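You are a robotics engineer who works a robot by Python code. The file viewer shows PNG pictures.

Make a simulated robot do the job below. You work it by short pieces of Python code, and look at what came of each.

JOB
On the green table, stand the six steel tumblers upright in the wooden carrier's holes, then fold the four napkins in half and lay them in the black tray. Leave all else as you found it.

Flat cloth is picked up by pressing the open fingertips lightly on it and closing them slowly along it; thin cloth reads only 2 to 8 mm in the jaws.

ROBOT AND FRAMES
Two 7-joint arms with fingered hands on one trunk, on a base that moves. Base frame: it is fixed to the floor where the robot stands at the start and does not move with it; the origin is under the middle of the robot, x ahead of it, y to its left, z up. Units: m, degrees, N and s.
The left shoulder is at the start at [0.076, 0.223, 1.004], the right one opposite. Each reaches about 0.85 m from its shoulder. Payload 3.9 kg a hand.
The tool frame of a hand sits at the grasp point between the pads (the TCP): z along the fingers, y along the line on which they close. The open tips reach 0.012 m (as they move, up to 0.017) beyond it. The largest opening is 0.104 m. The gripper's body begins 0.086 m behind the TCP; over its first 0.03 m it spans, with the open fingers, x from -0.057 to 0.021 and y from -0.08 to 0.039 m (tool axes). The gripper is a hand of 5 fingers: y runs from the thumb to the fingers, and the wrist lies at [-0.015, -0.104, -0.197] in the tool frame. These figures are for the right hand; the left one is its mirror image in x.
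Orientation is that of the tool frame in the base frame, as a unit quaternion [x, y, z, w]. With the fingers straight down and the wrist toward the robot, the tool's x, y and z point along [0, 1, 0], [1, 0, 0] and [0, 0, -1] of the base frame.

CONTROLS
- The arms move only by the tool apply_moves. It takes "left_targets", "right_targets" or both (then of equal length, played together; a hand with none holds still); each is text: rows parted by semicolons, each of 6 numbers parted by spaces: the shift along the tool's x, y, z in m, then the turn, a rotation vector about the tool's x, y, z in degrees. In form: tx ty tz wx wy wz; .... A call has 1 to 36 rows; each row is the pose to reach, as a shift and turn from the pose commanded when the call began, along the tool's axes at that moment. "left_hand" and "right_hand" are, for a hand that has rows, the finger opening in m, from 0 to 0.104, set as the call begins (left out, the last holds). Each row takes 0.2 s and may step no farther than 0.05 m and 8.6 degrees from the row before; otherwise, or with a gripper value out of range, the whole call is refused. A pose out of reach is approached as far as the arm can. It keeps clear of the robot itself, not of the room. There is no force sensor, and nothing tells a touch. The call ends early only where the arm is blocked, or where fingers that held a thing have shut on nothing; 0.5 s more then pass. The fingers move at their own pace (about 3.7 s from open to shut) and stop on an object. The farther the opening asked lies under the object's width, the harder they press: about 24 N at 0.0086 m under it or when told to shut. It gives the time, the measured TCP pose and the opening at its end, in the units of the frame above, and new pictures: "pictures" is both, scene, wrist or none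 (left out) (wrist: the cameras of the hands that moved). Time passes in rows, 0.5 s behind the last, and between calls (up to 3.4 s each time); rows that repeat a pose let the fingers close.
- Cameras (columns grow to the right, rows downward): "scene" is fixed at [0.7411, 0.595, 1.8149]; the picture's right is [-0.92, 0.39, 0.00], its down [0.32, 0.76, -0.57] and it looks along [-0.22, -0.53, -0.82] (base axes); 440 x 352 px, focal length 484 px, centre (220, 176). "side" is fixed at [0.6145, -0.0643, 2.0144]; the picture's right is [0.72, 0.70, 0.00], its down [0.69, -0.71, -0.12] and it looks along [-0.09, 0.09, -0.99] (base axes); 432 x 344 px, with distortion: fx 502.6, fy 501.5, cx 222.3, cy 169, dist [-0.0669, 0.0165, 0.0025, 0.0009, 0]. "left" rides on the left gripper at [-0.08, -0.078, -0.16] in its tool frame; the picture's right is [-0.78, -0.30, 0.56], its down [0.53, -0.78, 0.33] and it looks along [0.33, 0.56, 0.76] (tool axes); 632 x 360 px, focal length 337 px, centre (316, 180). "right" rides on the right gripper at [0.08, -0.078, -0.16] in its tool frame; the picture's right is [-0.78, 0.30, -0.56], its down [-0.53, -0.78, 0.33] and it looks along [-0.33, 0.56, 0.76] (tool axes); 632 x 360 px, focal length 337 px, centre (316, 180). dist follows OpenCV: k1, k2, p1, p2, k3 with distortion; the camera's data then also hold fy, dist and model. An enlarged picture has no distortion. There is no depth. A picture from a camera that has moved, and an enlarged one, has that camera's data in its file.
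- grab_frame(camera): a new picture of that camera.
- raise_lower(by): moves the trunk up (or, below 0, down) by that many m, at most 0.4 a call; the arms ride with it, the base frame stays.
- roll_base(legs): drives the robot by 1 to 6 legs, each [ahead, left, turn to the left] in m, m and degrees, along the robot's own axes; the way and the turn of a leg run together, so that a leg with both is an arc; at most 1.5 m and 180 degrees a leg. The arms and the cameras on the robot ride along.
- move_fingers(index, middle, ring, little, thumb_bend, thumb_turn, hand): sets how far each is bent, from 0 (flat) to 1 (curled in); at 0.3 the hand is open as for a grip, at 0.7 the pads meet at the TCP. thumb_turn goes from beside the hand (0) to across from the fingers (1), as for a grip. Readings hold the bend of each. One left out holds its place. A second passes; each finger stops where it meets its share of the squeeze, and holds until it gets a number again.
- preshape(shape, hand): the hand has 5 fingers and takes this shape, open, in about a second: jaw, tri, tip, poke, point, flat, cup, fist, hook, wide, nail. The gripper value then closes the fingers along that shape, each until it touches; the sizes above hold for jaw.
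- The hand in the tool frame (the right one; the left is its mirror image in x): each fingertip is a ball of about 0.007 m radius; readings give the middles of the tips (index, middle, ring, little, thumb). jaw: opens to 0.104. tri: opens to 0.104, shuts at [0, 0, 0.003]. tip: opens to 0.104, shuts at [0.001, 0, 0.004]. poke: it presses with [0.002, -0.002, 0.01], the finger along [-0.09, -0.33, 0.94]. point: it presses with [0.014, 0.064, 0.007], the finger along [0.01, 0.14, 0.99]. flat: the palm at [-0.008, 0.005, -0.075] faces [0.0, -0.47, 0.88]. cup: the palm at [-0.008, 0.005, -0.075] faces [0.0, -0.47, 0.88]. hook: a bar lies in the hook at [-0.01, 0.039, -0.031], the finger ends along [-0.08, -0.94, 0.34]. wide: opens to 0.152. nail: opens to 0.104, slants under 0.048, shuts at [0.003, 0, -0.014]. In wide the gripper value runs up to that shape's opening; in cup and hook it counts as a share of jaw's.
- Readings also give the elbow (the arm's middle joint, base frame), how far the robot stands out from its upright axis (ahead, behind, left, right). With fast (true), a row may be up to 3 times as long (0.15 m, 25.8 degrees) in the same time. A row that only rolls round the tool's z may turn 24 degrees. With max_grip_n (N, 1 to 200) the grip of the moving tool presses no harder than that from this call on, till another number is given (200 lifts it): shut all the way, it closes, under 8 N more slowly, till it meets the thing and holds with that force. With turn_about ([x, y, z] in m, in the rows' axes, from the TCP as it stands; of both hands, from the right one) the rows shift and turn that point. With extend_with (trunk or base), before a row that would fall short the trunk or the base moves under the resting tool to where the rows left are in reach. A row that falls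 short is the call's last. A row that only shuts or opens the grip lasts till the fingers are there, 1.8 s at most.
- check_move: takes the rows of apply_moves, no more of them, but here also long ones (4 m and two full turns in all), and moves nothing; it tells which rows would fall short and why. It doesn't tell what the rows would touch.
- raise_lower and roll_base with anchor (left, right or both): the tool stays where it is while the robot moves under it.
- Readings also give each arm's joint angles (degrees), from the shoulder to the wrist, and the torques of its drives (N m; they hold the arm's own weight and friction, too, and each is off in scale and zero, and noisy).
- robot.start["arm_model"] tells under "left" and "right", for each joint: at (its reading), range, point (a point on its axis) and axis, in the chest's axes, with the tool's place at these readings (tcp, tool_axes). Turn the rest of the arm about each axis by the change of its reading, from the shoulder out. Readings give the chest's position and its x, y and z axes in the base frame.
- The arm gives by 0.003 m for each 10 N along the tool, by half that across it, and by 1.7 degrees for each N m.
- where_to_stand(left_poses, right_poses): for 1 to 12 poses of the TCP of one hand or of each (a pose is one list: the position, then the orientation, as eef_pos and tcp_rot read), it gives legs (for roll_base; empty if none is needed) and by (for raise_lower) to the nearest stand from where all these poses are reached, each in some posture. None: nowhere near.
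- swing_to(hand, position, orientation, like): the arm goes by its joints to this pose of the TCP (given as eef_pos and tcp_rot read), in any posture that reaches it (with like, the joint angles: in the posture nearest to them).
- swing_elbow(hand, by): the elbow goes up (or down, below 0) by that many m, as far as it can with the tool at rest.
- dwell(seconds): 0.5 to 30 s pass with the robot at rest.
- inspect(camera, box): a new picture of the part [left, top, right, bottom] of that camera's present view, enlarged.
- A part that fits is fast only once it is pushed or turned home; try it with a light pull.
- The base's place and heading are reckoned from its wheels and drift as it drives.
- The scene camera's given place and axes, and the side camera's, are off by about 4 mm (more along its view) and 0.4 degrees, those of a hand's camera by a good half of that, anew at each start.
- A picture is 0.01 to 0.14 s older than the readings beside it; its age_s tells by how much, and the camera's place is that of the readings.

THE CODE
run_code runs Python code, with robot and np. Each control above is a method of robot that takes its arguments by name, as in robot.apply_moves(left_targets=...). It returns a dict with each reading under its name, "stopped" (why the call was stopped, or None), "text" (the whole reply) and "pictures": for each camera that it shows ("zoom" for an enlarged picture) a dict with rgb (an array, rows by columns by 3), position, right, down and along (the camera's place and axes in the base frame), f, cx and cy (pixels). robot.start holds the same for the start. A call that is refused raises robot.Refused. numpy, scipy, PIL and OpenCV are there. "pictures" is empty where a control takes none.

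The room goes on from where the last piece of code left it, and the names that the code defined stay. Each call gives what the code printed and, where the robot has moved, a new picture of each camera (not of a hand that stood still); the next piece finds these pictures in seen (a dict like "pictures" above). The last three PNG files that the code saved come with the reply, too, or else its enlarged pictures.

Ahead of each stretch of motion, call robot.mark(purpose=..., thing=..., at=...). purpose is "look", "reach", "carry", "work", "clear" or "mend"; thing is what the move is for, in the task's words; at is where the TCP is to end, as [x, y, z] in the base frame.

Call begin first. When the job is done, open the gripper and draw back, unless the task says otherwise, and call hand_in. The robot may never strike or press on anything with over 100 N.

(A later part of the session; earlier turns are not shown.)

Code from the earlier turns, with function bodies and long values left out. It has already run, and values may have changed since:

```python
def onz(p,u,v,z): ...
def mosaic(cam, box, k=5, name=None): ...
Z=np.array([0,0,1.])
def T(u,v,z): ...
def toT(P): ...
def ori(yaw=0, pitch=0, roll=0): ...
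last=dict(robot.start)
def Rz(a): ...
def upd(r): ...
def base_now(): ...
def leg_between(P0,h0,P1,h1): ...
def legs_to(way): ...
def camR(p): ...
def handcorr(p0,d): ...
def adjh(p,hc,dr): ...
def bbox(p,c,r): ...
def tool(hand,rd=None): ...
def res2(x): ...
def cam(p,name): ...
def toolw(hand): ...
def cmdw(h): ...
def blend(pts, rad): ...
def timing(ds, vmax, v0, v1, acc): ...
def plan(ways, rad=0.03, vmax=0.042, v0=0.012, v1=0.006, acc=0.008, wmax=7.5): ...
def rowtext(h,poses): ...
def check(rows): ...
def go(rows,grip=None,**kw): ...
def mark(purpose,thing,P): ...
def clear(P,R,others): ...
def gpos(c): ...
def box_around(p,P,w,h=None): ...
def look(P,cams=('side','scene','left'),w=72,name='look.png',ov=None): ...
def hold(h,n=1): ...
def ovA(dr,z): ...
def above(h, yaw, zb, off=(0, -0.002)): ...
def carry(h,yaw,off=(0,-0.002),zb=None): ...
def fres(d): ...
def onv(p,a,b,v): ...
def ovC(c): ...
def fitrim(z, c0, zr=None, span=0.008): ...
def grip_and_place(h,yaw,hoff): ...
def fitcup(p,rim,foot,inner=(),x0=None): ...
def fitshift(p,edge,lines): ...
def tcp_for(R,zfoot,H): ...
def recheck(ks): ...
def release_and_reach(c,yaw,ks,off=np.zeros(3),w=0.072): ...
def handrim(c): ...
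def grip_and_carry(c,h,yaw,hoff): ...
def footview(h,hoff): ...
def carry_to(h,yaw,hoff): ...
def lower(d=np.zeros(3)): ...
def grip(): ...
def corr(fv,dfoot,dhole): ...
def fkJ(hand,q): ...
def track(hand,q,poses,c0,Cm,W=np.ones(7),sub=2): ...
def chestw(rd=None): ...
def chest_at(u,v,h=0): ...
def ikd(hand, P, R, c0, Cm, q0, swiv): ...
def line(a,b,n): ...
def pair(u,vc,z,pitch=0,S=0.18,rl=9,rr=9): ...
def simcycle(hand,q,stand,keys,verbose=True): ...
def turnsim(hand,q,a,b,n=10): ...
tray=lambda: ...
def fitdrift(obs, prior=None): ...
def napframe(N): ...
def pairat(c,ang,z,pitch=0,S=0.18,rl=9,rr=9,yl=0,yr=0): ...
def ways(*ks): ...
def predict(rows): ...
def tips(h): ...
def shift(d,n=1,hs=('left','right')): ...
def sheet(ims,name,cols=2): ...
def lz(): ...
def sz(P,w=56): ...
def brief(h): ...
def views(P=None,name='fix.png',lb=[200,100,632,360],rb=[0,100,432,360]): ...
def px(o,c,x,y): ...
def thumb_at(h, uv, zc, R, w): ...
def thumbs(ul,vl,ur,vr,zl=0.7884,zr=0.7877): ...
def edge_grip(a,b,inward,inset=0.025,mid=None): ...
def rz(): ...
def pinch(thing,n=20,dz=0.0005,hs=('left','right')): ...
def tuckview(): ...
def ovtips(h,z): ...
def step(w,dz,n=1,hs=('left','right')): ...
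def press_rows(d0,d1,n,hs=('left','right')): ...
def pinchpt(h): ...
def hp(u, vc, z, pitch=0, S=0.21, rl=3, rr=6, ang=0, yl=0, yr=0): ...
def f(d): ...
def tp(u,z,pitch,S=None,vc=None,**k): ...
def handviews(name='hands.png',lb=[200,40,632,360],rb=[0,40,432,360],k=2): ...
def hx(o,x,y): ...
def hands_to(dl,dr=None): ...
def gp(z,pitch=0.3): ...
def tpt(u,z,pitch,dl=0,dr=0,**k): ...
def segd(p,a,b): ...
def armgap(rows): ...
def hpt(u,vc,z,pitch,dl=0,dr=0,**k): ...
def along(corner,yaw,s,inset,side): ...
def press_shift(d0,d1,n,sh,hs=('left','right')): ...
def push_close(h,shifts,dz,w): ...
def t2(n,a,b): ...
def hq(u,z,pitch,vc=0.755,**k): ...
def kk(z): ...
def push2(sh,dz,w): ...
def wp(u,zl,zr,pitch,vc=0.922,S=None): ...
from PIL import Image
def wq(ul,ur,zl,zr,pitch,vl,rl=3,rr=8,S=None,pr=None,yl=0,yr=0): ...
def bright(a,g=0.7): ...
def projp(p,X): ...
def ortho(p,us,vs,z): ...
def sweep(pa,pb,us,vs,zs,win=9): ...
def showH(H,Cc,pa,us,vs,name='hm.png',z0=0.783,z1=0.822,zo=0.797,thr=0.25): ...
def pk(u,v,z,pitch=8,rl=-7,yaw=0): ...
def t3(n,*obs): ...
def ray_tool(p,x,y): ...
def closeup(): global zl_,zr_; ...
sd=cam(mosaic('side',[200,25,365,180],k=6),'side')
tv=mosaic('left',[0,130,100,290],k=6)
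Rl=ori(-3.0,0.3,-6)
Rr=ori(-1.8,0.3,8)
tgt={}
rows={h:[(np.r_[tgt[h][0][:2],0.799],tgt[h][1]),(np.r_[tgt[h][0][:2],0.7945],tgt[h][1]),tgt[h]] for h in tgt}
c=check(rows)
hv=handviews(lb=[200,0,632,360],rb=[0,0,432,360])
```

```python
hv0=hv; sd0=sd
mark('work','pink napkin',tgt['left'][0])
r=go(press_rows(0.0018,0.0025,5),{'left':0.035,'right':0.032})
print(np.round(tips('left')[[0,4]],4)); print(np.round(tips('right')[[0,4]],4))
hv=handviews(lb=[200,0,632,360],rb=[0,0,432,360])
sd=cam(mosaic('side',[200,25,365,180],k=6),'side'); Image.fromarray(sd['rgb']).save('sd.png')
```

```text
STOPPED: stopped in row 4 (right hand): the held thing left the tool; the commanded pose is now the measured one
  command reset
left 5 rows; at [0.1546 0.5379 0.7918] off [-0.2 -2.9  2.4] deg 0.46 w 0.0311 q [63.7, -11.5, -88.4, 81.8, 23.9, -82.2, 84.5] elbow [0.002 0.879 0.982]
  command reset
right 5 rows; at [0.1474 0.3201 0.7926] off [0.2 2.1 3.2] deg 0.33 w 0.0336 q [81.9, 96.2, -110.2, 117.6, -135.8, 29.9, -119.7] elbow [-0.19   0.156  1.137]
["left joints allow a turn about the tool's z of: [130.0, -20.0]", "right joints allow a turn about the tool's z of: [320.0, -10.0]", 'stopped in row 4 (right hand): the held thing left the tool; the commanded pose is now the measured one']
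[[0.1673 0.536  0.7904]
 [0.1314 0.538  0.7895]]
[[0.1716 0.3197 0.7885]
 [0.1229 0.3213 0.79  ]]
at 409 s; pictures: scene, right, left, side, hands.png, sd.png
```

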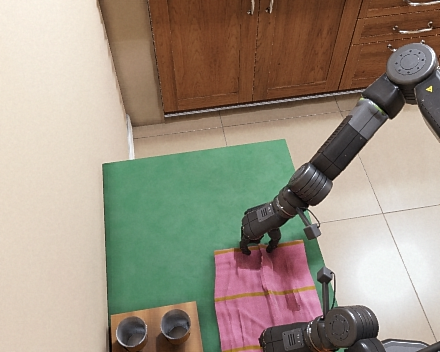

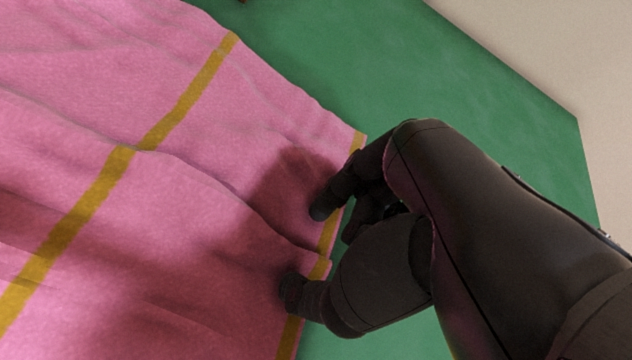

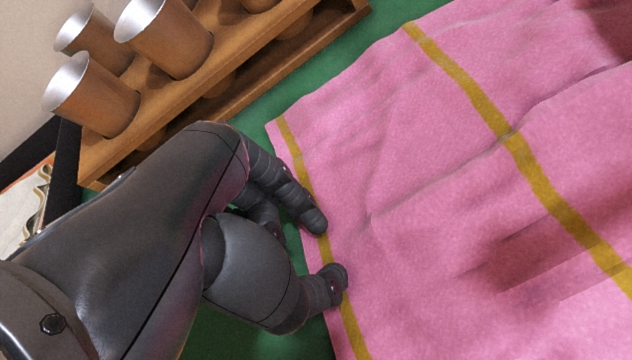

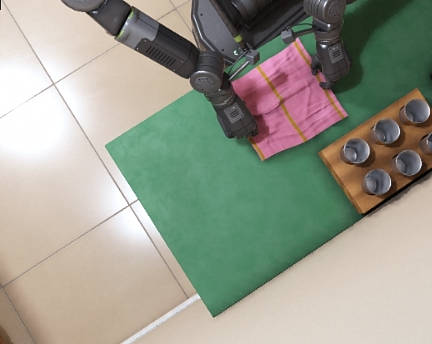

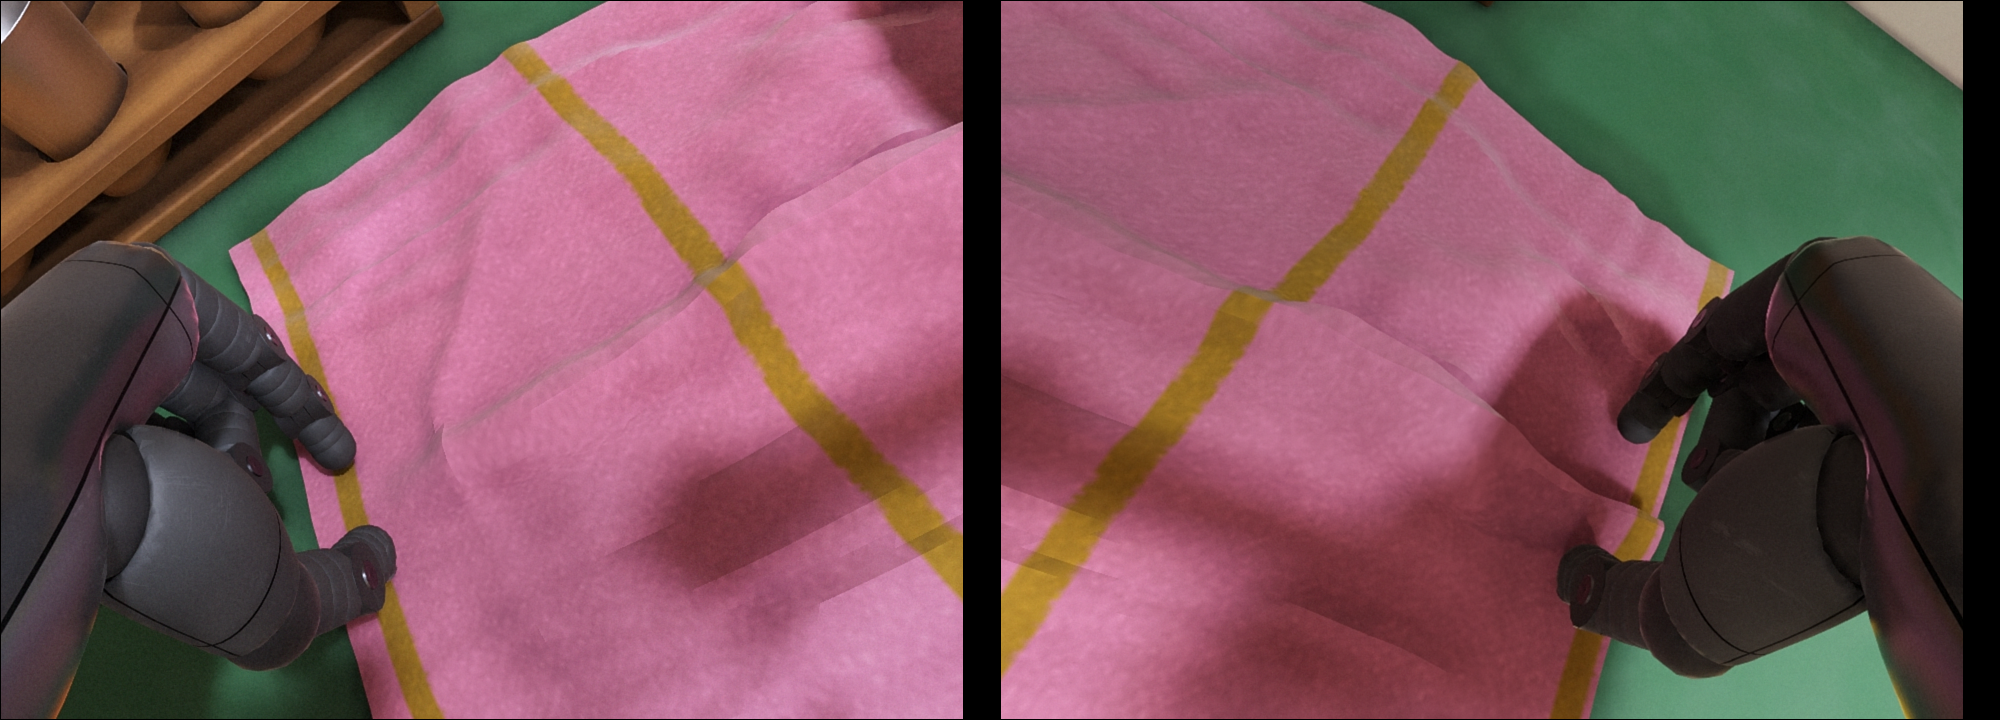

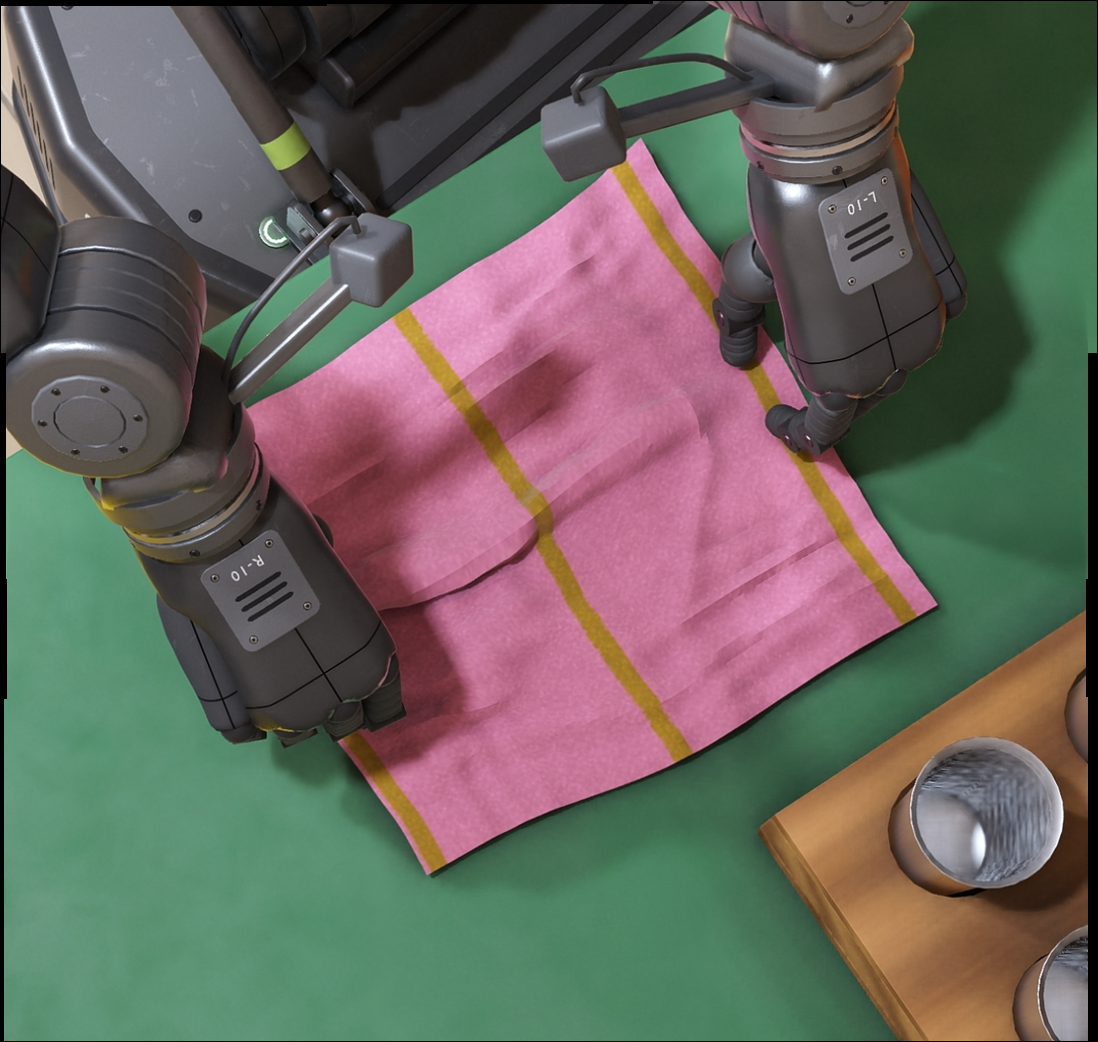

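```python
for n,(x,y) in (('FL',(230,250)),('FR',(1734,271)),('L hem mid',(310,515)),('R crest',(1662,521))):
    print(n,[np.round(toT(onz(*hx(hv,x,y),z))[:2],4) for z in (0.782,0.786,0.79,0.795,0.80)])
t2('mid crest',hx(hv,712,276),hx(hv,1252,293))
for n,a,b in (('NL',(646,137),(641,139)),('FL',(954,606),(938,606)),('FR',(464,912),(429,874)),('near stripe',(393,286),(402,313))):
    print(n,np.round(toT(onz(sd0,*a,0.785))[:2],4),np.round(toT(onz(sd,*b,0.785))[:2],4))
sc=cam(mosaic('scene',[200,225,330,352],k=6),'scene'); Image.fromarray(sc['rgb']).save('sc.png')
tuckview()
```

```text
FL [array([0.2764, 0.5479]), array([0.2719, 0.5463]), array([0.2673, 0.5447]), array([0.2616, 0.5427]), array([0.256 , 0.5408])]
FR [array([0.2531, 0.3007]), array([0.249 , 0.3025]), array([0.245 , 0.3043]), array([0.2399, 0.3066]), array([0.2348, 0.3089])]
L hem mid [array([0.1581, 0.5545]), array([0.1562, 0.5528]), array([0.1543, 0.551 ]), array([0.152 , 0.5489]), array([0.1496, 0.5467])]
R crest [array([0.1466, 0.3029]), array([0.1449, 0.3047]), array([0.1432, 0.3065]), array([0.1411, 0.3087]), array([0.139 , 0.3109])]
mid crest [0.1489 0.4285 0.7974] [0.0009, 0.0009]
NL [0.0341 0.563 ] [0.0336 0.5607]
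FL [0.2764 0.5562] [0.2727 0.5506]
FR [0.2719 0.31  ] [0.2506 0.3066]
near stripe [0.03   0.4346] [0.0421 0.4313]
at 409 s; pictures: sc.png, film.png
```

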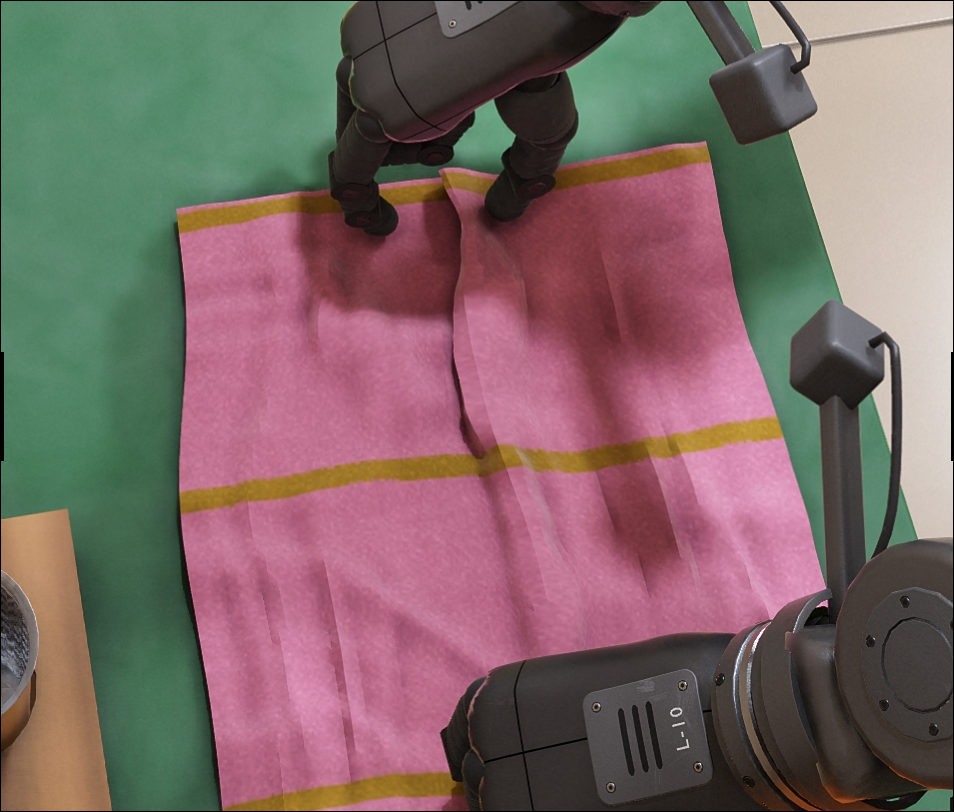

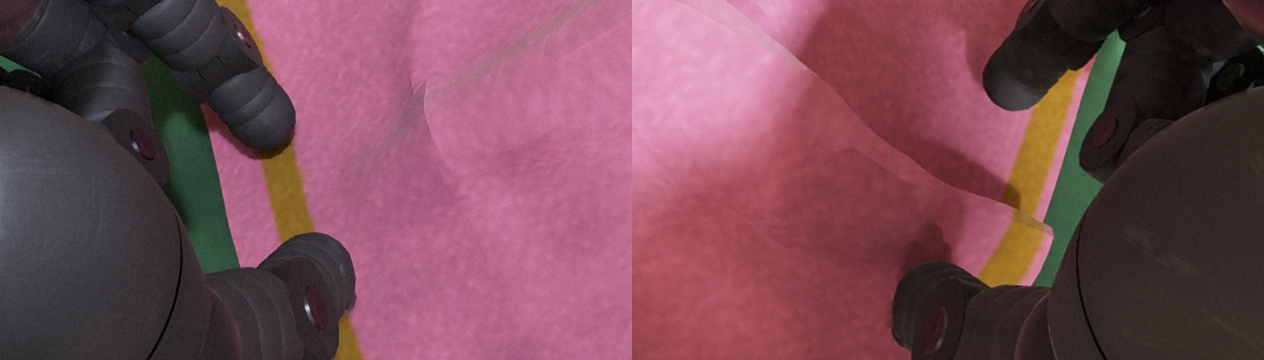

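```python
print('NR',np.round(toT(onz(sc,708,142,0.785))[:2],4),'FR',np.round(toT(onz(sc,177,209,0.785))[:2],4))
rows=press_rows(0.0015,0.003,9,hs=('right',))
P,R=toolw('left'); Rl=ori(-3.0,0.3,-6); Pn=T(0.1515,0.5345,0.800)
rows['left']=[(P+0.004*Z,R),(P+0.007*Z,R)]+line((P+0.008*Z,R),(Pn,Rl),7)
c=check(rows); assert c.startswith('every')
mark('work','pink napkin',rows['right'][-1][0])
r=go(rows,{'left':0.066,'right':0.0},max_grip_n=6)
print(np.round(tips('left')[[0,4]],4)); print(np.round(tips('right')[[0,4]],4))
hv=handviews(lb=[200,0,632,360],rb=[0,0,432,360])
sc=cam(mosaic('scene',[200,225,330,352],k=6),'scene'); Image.fromarray(sc['rgb']).save('sc.png')
```

```text
NR [0.0374 0.3107] FR [0.2507 0.3041]
right 9 rows; at [0.1482 0.3201 0.792 ] off [ 0.7 -0.2  2.4] deg 0.3 w 0.0343 q [81.8, 96.0, -110.3, 117.4, -136.3, 29.6, -119.3] elbow [-0.189  0.156  1.137]
left 9 rows; at [0.1522 0.5347 0.7993] off [ 0.7  0.1 -0.7] deg 0.34 w 0.0668 q [64.0, -12.0, -88.1, 82.5, 23.3, -83.3, 84.9] elbow [0.003 0.877 0.984]
["left joints allow a turn about the tool's z of: [130.0, -20.0]", "right joints allow a turn about the tool's z of: [320.0, -10.0]"]
[[0.1929 0.5323 0.7956]
 [0.111  0.5366 0.7958]]
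[[0.1694 0.3194 0.7896]
 [0.1253 0.3207 0.7894]]
at 412 s; pictures: scene, left, side, hands.png, sc.png
```

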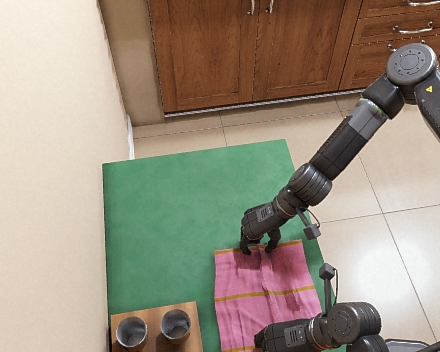

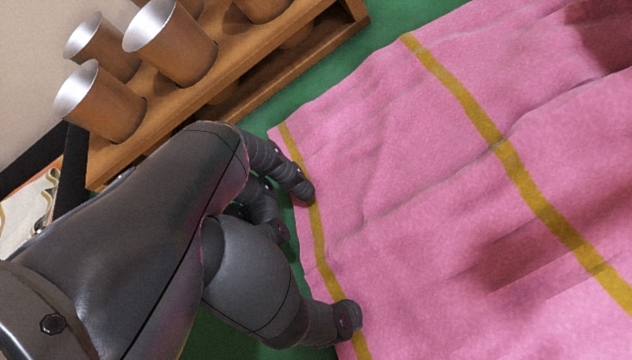

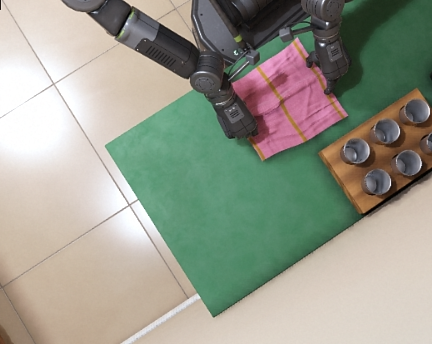

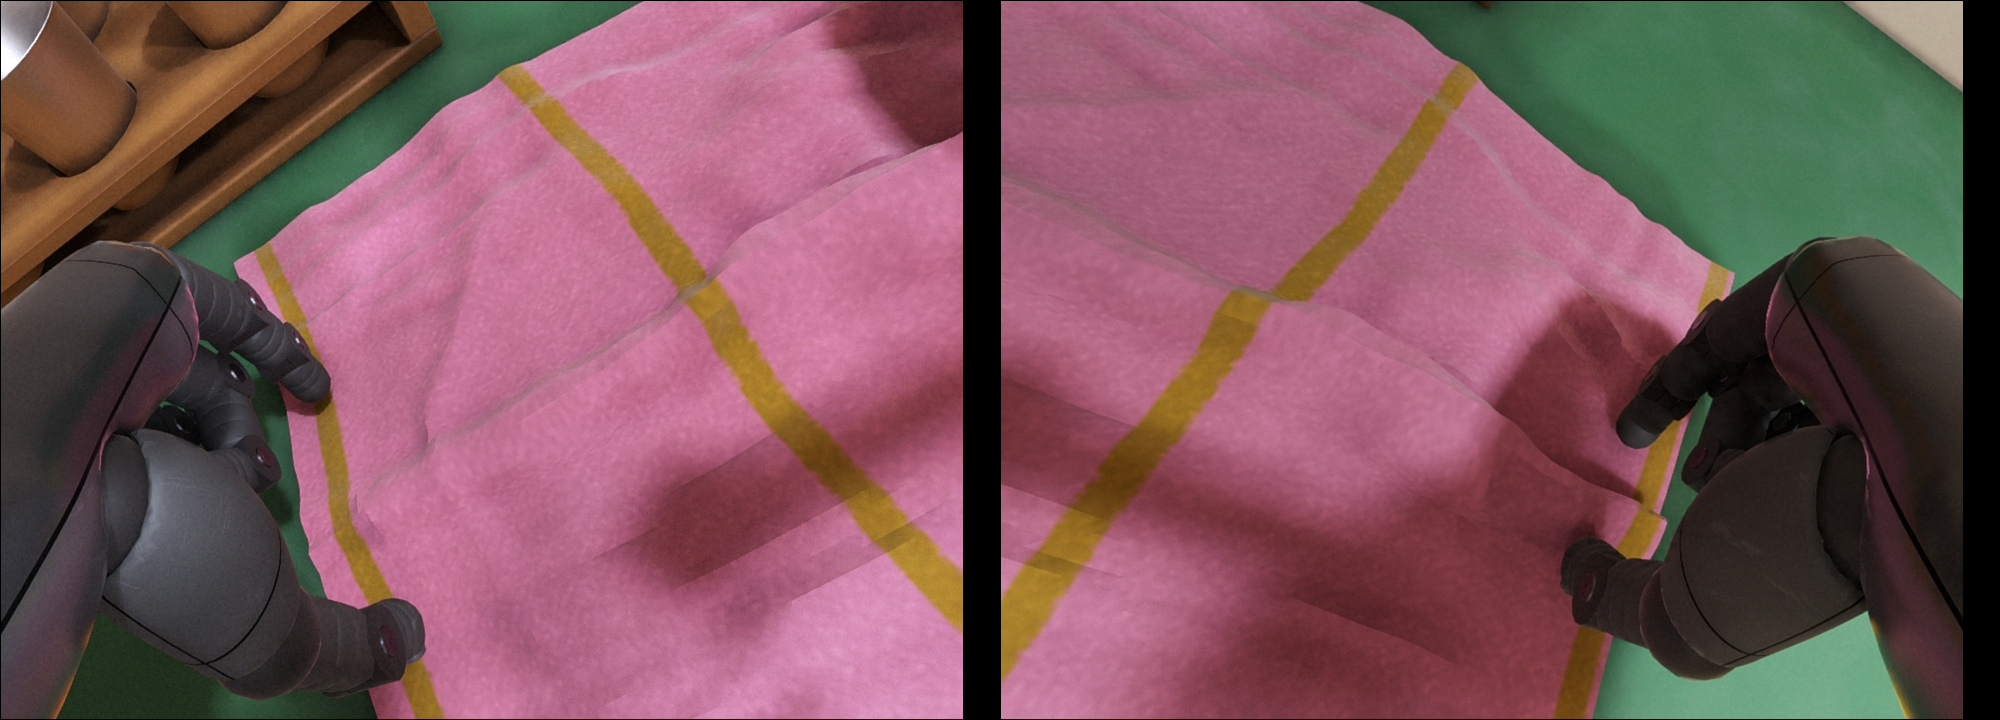

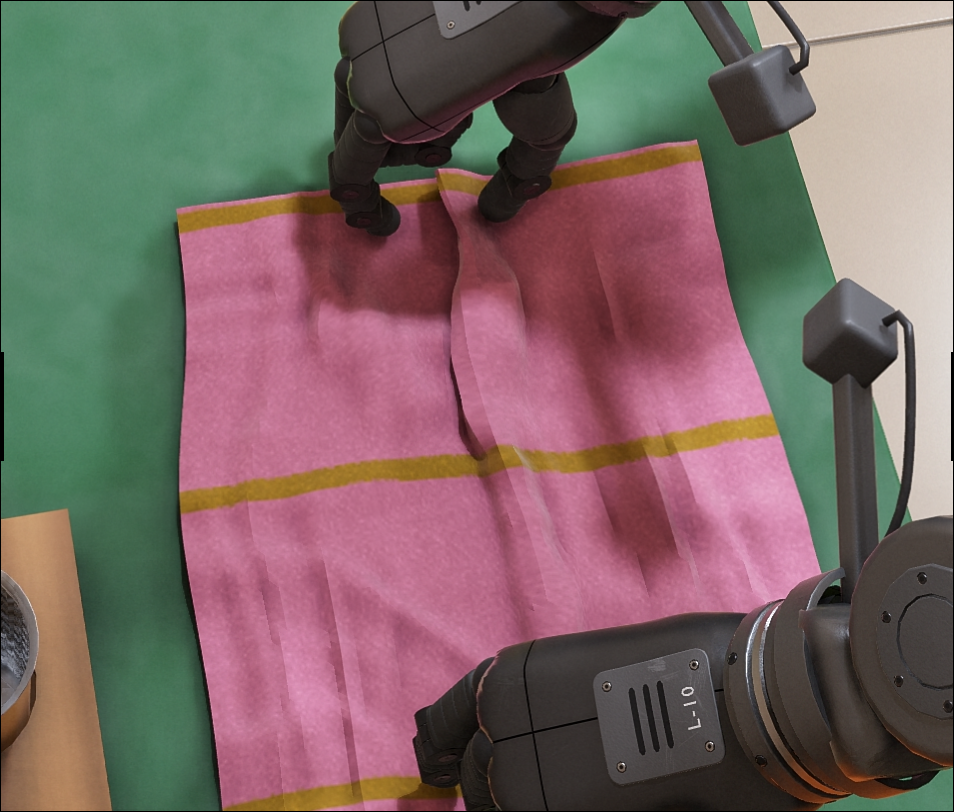

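```python
Pr,Rr_=cmdw('right'); Pl,Rl_=cmdw('left')
rows={'left':[(np.r_[Pl[:2],z],Rl_) for z in (0.7912,0.7908,0.7906,0.7906,0.7906,0.7906)],'right':[(np.r_[Pr[:2],z],Rr_) for z in (0.7918,0.7916,0.7915,0.7915,0.7915,0.7915)]}
r=go(rows,{'left':0.032,'right':0.02})
print(np.round(tips('left')[[0,4]],4)); print(np.round(tips('right')[[0,4]],4))
hv=handviews(lb=[200,0,632,360],rb=[0,0,432,360])
sc=cam(mosaic('scene',[200,225,330,352],k=6),'scene'); Image.fromarray(sc['rgb']).save('sc.png')
```

```text
STOPPED: stopped in row 6 (left hand): the held thing left the tool; the commanded pose is now the measured one
  command reset
left 6 rows; at [0.1522 0.5343 0.7915] off [ 0.6 -0.3  0.9] deg 0.21 w 0.0259 q [63.2, -11.9, -88.4, 81.8, 23.0, -82.6, 84.8] elbow [0.001 0.877 0.98 ]
  command reset
right 6 rows; at [0.1481 0.3199 0.7927] off [ 0.6 -0.4  1.2] deg 0.11 w 0.0333 q [81.8, 96.2, -110.0, 117.7, -136.1, 29.9, -119.5] elbow [-0.19   0.156  1.137]
["left joints allow a turn about the tool's z of: [130.0, -20.0]", "right joints allow a turn about the tool's z of: [320.0, -10.0]", 'stopped in row 6 (left hand): the held thing left the tool; the commanded pose is now the measured one']
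[[0.1639 0.5325 0.7898]
 [0.1345 0.5355 0.791 ]]
[[0.1722 0.3198 0.7887]
 [0.123  0.3212 0.7896]]
at 414 s; pictures: scene, left, side, hands.png, sc.png
```

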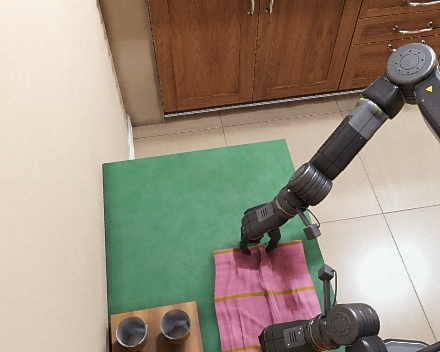

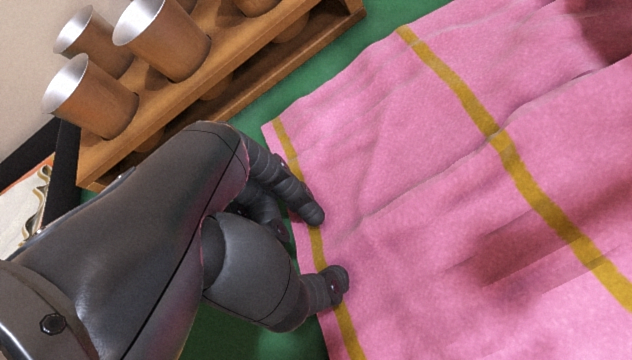

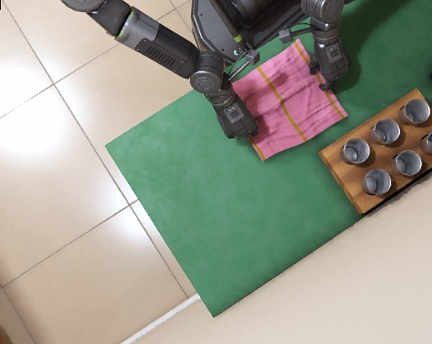

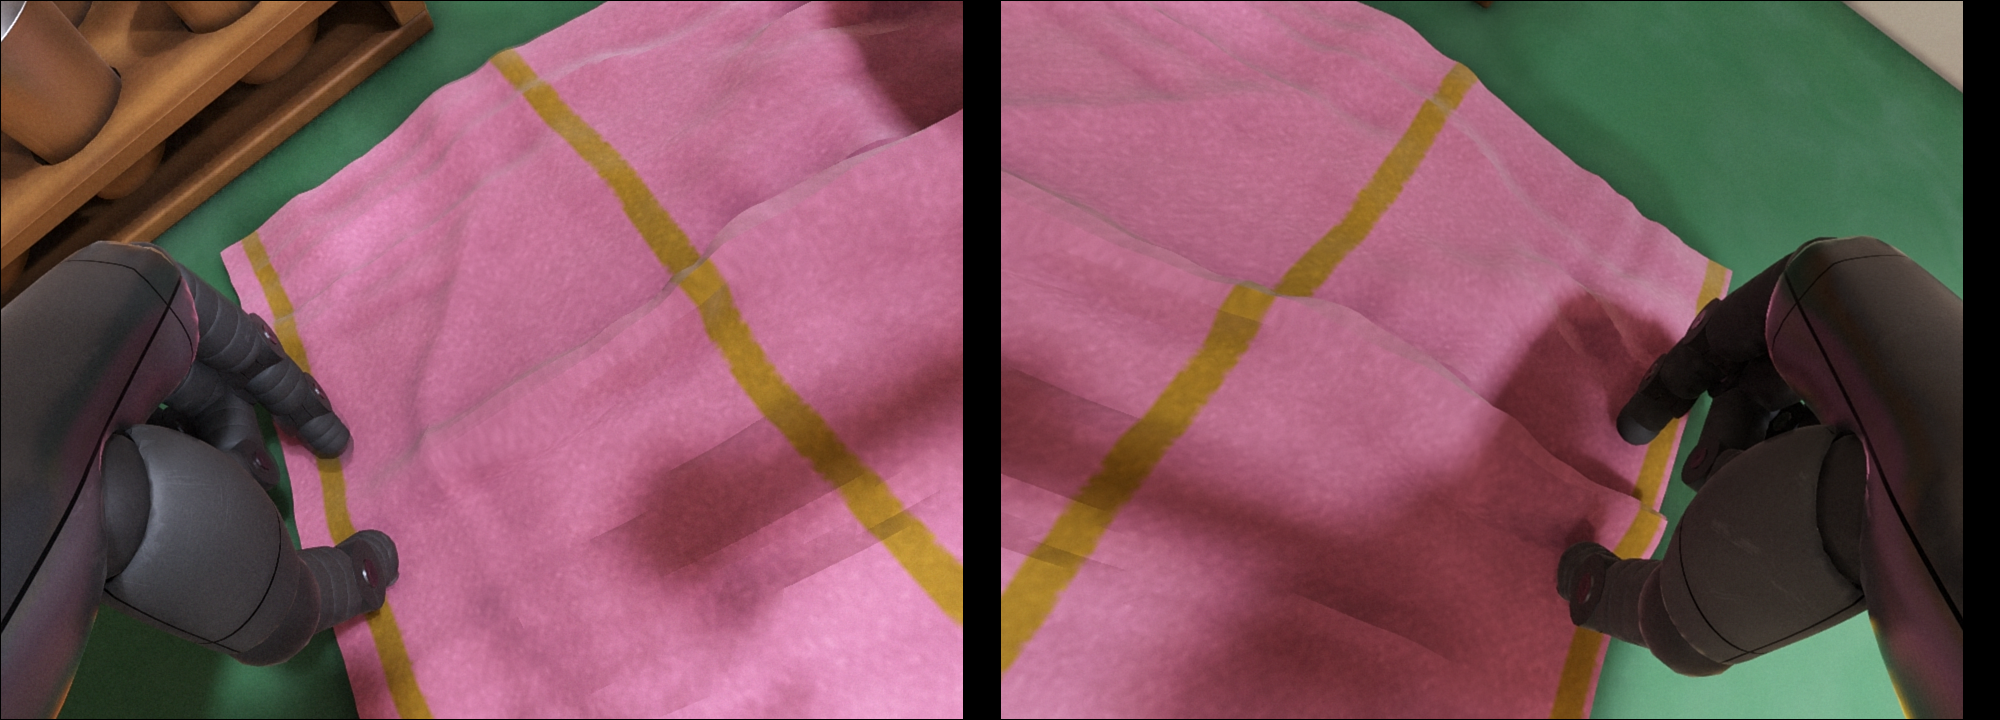

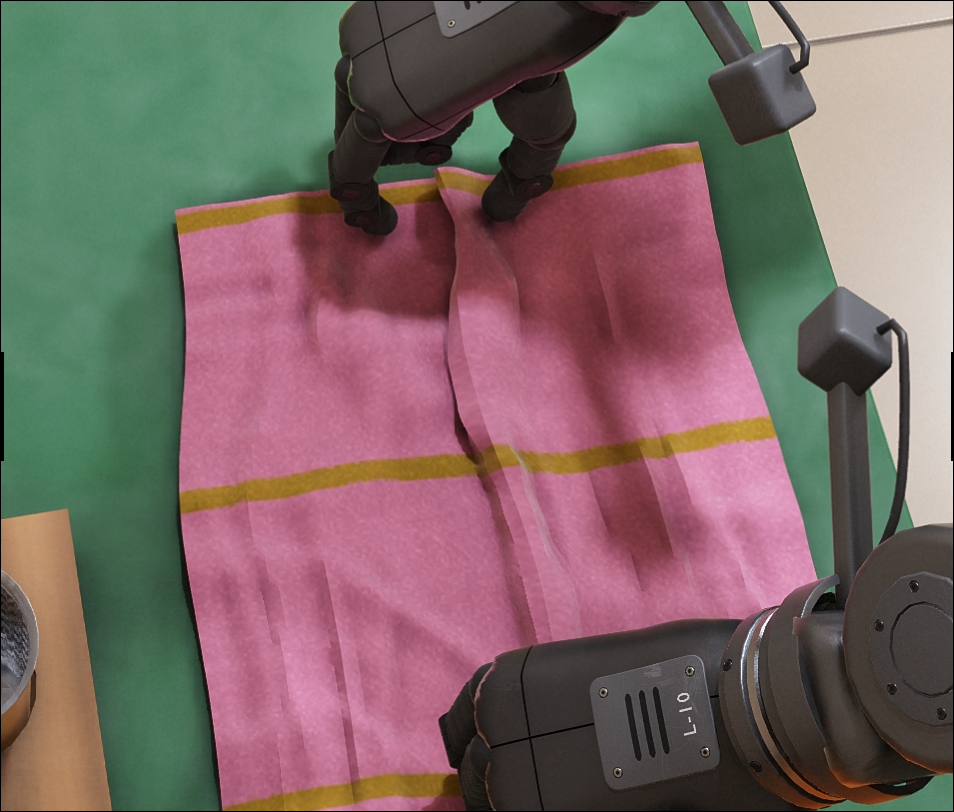

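```python
for n,(x,y) in (('FL',(221,253)),('hem',(240,300)),('hem',(280,435)),('hem',(288,490)),('hem',(296,540)),('hem',(335,635)),('hem',(357,712))):
    print(n,[np.round(toT(onz(*hx(hv,x,y),z))[:2],4) for z in (0.782,0.786,0.79)])
sd=cam(mosaic('side',[200,25,365,180],k=6),'side'); Image.fromarray(sd['rgb']).save('sd.png')
print(last['right_bend'],last['left_bend'])
tuckview()
```

```text
FL [array([0.2764, 0.5483]), array([0.2717, 0.5466]), array([0.2671, 0.5449])]
hem [array([0.2482, 0.5476]), array([0.2442, 0.546 ]), array([0.2402, 0.5443])]
hem [array([0.1862, 0.551 ]), array([0.1836, 0.5492]), array([0.181 , 0.5475])]
hem [array([0.167 , 0.5548]), array([0.1648, 0.553 ]), array([0.1626, 0.5511])]
hem [array([0.1509, 0.5577]), array([0.1491, 0.5558]), array([0.1473, 0.5539])]
hem [array([0.1204, 0.5558]), array([0.1193, 0.5539]), array([0.1182, 0.552 ])]
hem [array([0.1004, 0.557 ]), array([0.0997, 0.5551]), array([0.0991, 0.5532])]
[0.57, 0.93, 0.95, 0.96, 0.57, 1.0] [0.7, 0.96, 0.98, 0.99, 0.59, 1.0]
at 414 s; pictures: sd.png, film.png
```

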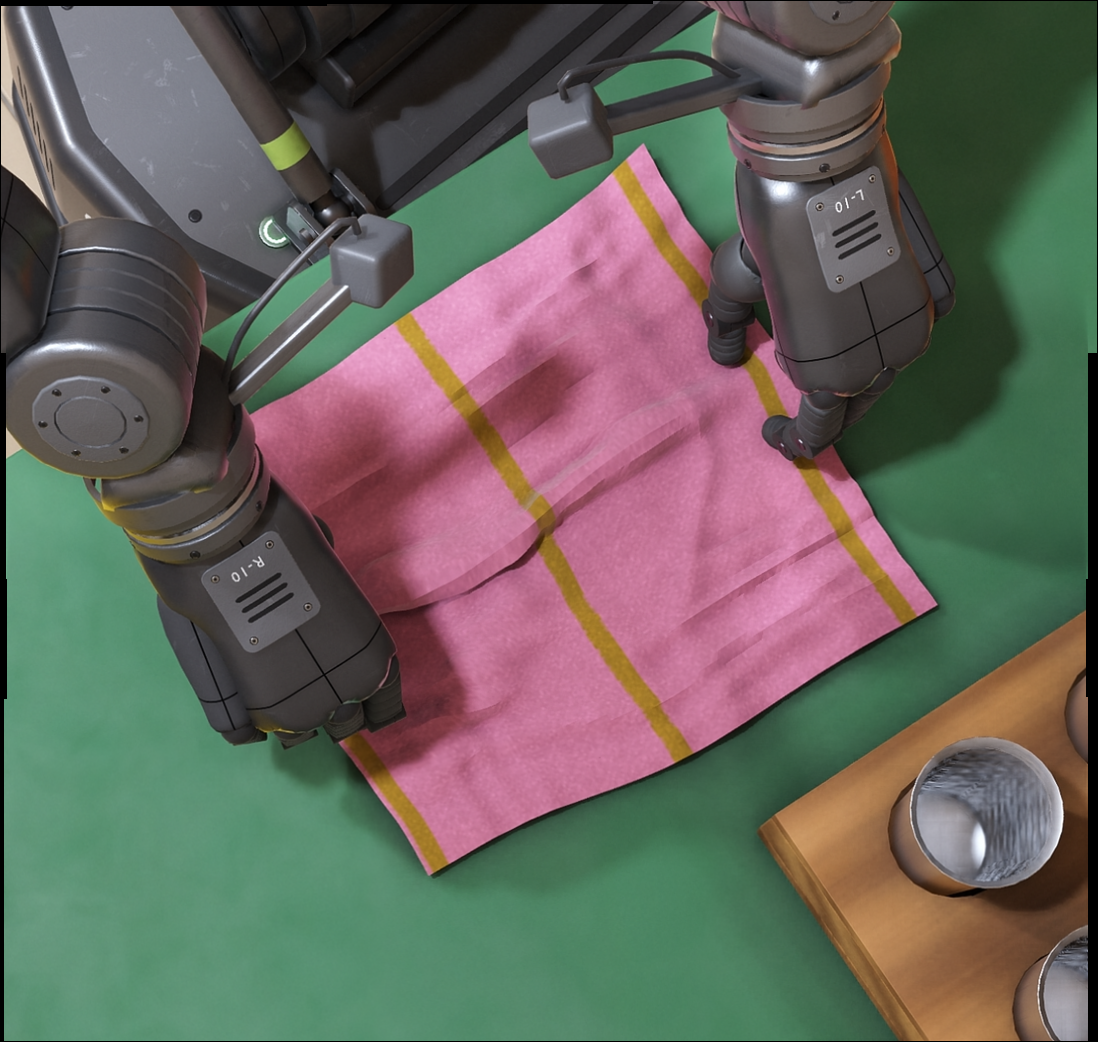

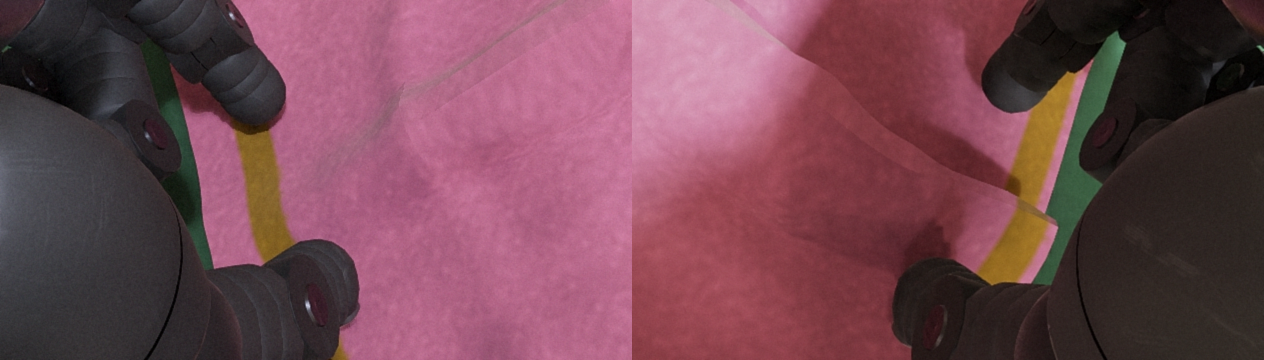

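```python
Pr,Rr_=cmdw('right'); Pl,Rl_=cmdw('left')
Pn=T(0.151,0.526,0.806)
rows={'left':[(Pl+0.005*Z,Rl_),(Pl+0.010*Z,Rl_),((Pl+Pn)/2+0.006*Z,Rl_),(Pn,Rl_)],'right':[(np.r_[Pr[:2],z],Rr_) for z in (0.7935,0.7935,0.7932,0.793)]}
mark('mend','pink napkin',Pn)
r=go(rows,{'left':0.056,'right':0.038})
print(np.round(tips('right')[[0,4]],4))
Pr,Rr_=cmdw('right')
mark('work','pink napkin',Pr)
rows={'right':[(np.r_[Pr[:2],z],Rr_) for z in np.linspace(0.7922,0.7912,10)]}
r=go(rows,{'right':0.0})
print(np.round(tips('left')[[0,4]],4)); print(np.round(tips('right')[[0,4]],4))
hv=handviews(lb=[200,0,632,360],rb=[0,0,432,360])
sc=cam(mosaic('scene',[200,225,330,352],k=6),'scene'); Image.fromarray(sc['rgb']).save('sc.png')
```

```text
left 4 rows; at [0.1497 0.5265 0.807 ] off [-1.1  0.8  1. ] deg 0.2 w 0.0577 q [64.1, -13.3, -87.2, 82.0, 23.6, -84.5, 84.4] elbow [0.002 0.87  0.986]
right 4 rows; at [0.1481 0.3199 0.7926] off [ 0.   0.  -0.4] deg 0.11 w 0.0374 q [81.8, 96.1, -110.1, 117.6, -136.2, 29.9, -119.3] elbow [-0.189  0.156  1.137]
["left joints allow a turn about the tool's z of: [130.0, -20.0]", "right joints allow a turn about the tool's z of: [320.0, -10.0]"]
[[0.1741 0.3205 0.7892]
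 [0.1216 0.3211 0.7898]]
right 10 rows; at [0.1477 0.3203 0.7933] off [-0.3  0.5  2.1] deg 0.11 w 0.0 q [81.8, 96.1, -110.0, 117.6, -135.8, 29.8, -119.6] elbow [-0.189  0.156  1.137]
["right joints allow a turn about the tool's z of: [320.0, -10.0]"]
[[0.1847 0.5245 0.8036]
 [0.1132 0.5284 0.8035]]
[[0.149  0.3231 0.7903]
 [0.1366 0.321  0.7892]]
at 420 s; pictures: scene, right, left, side, hands.png, sc.png
```

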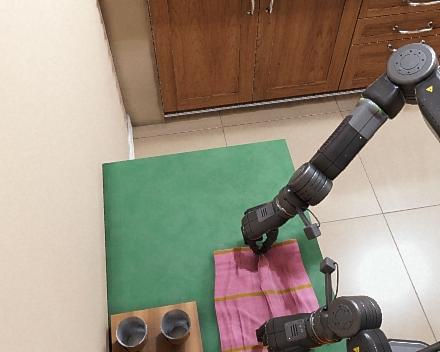

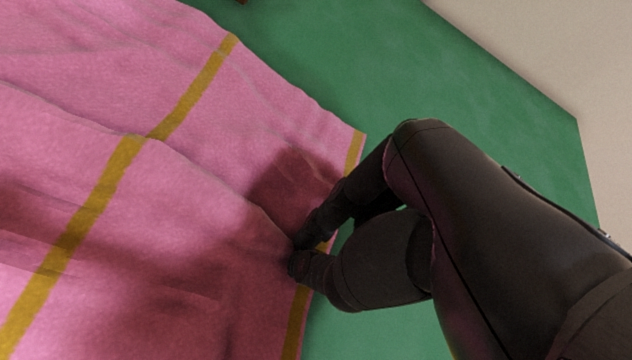

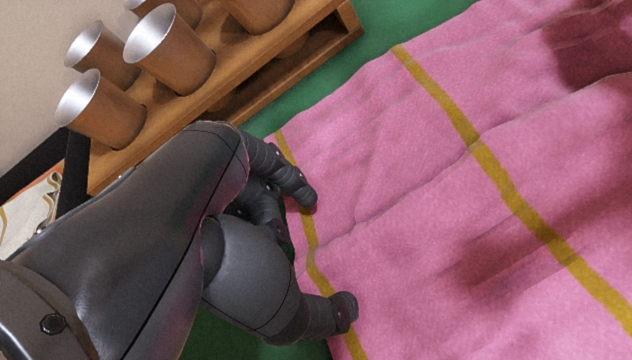

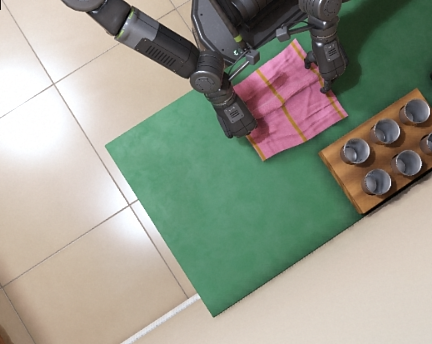

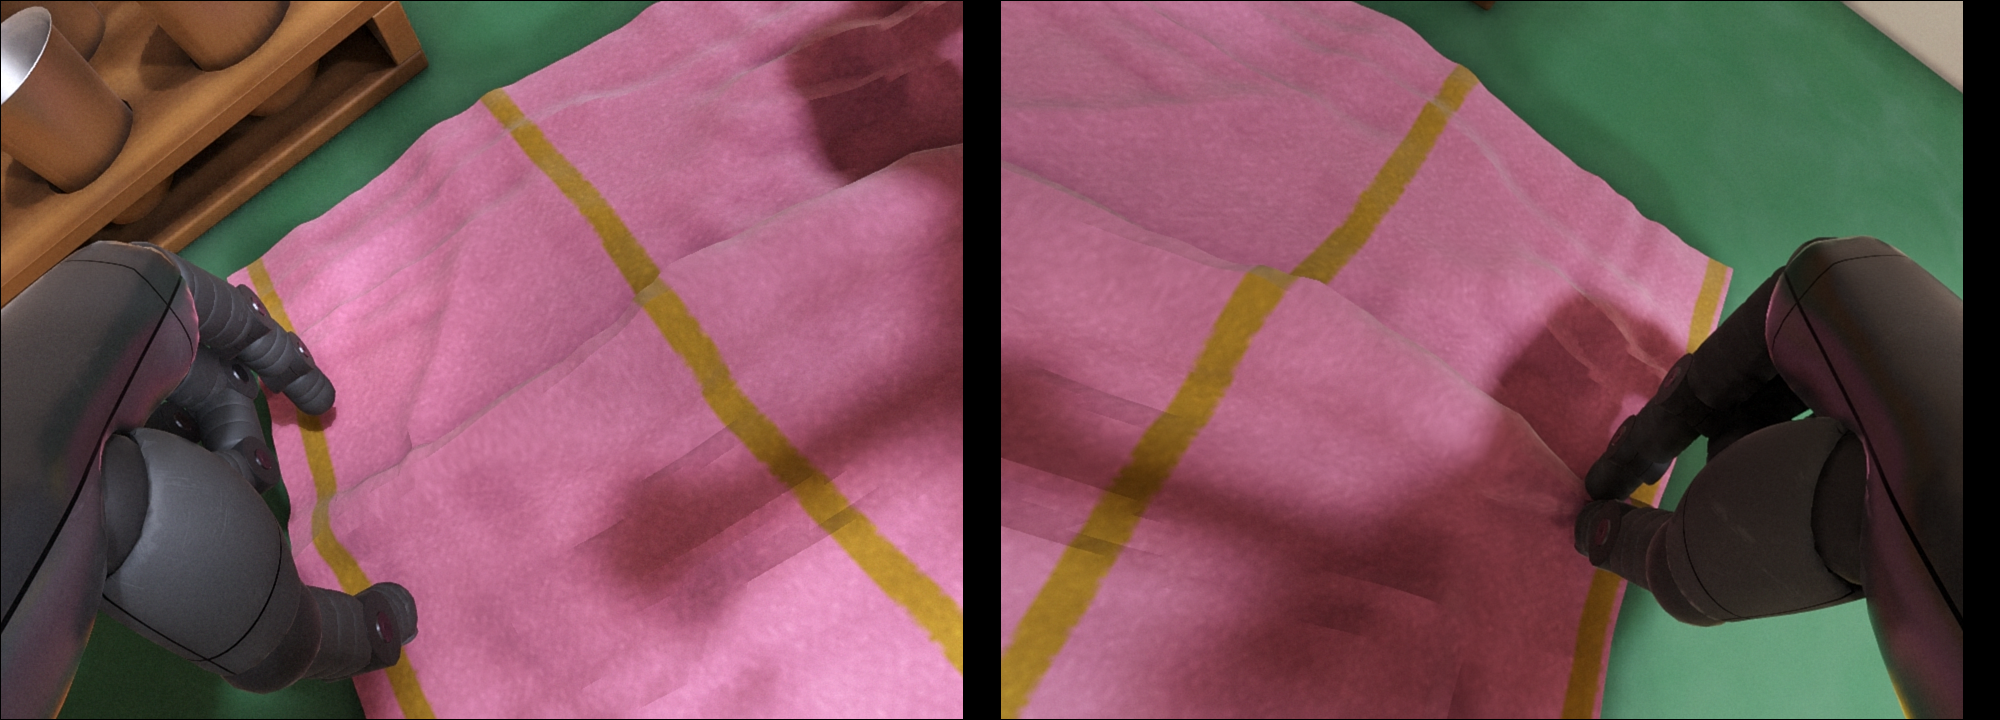

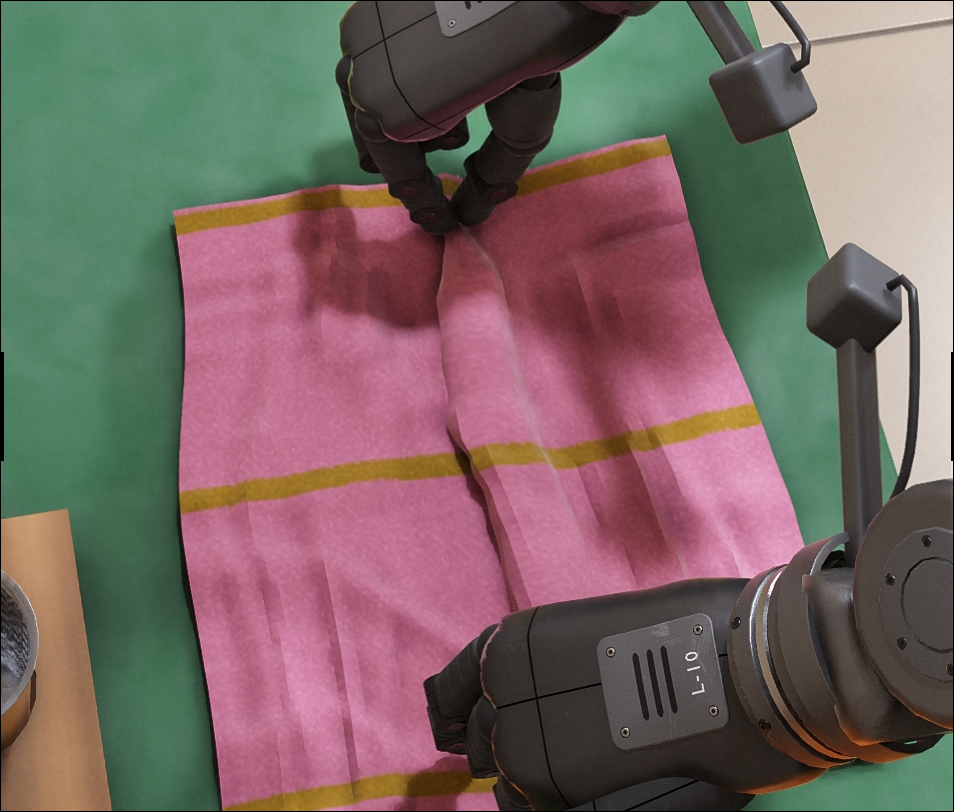

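```python
a=cam(mosaic('right',[255,210,345,295],k=6),'right'); b=cam(mosaic('scene',[245,235,285,275],k=6),'scene')
A=Image.fromarray(bright(a['rgb'],0.55)); B=Image.fromarray(bright(b['rgb'],0.55)); B=B.resize((B.width*2,B.height*2),Image.LANCZOS)
S_=Image.new('RGB',(A.width+B.width,max(A.height,B.height))); S_.paste(A,(0,0)); S_.paste(B,(A.width,0)); S_.save('film2.png')
print('NR',np.round(toT(onz(sc,665,136,0.785))[:2],4),'FR',np.round(toT(onz(sc,174,211,0.785))[:2],4))
t2('mid crest',hx(hv,648,284),hx(hv,1268,270))
for n,(x,y) in (('L crest hem',(290,540)),('L crest stripe',(320,520)),('L foot',(325,495))):
    print(n,[np.round(toT(onz(*hx(hv,x,y),z))[:2],4) for z in (0.786,0.79,0.795,0.80)])
```

```text
NR [0.0536 0.3052] FR [0.252  0.3048]
mid crest [0.1539 0.4271 0.8055] [0.0015, 0.0015]
L crest hem [array([0.1545, 0.5574]), array([0.1527, 0.5555]), array([0.1504, 0.5531]), array([0.1481, 0.5506])]
L crest stripe [array([0.1551, 0.5451]), array([0.1533, 0.5434]), array([0.151 , 0.5413]), array([0.1486, 0.5392])]
L foot [array([0.1618, 0.5404]), array([0.1598, 0.5388]), array([0.1573, 0.5368]), array([0.1548, 0.5348])]
at 420 s; pictures: film2.png
```

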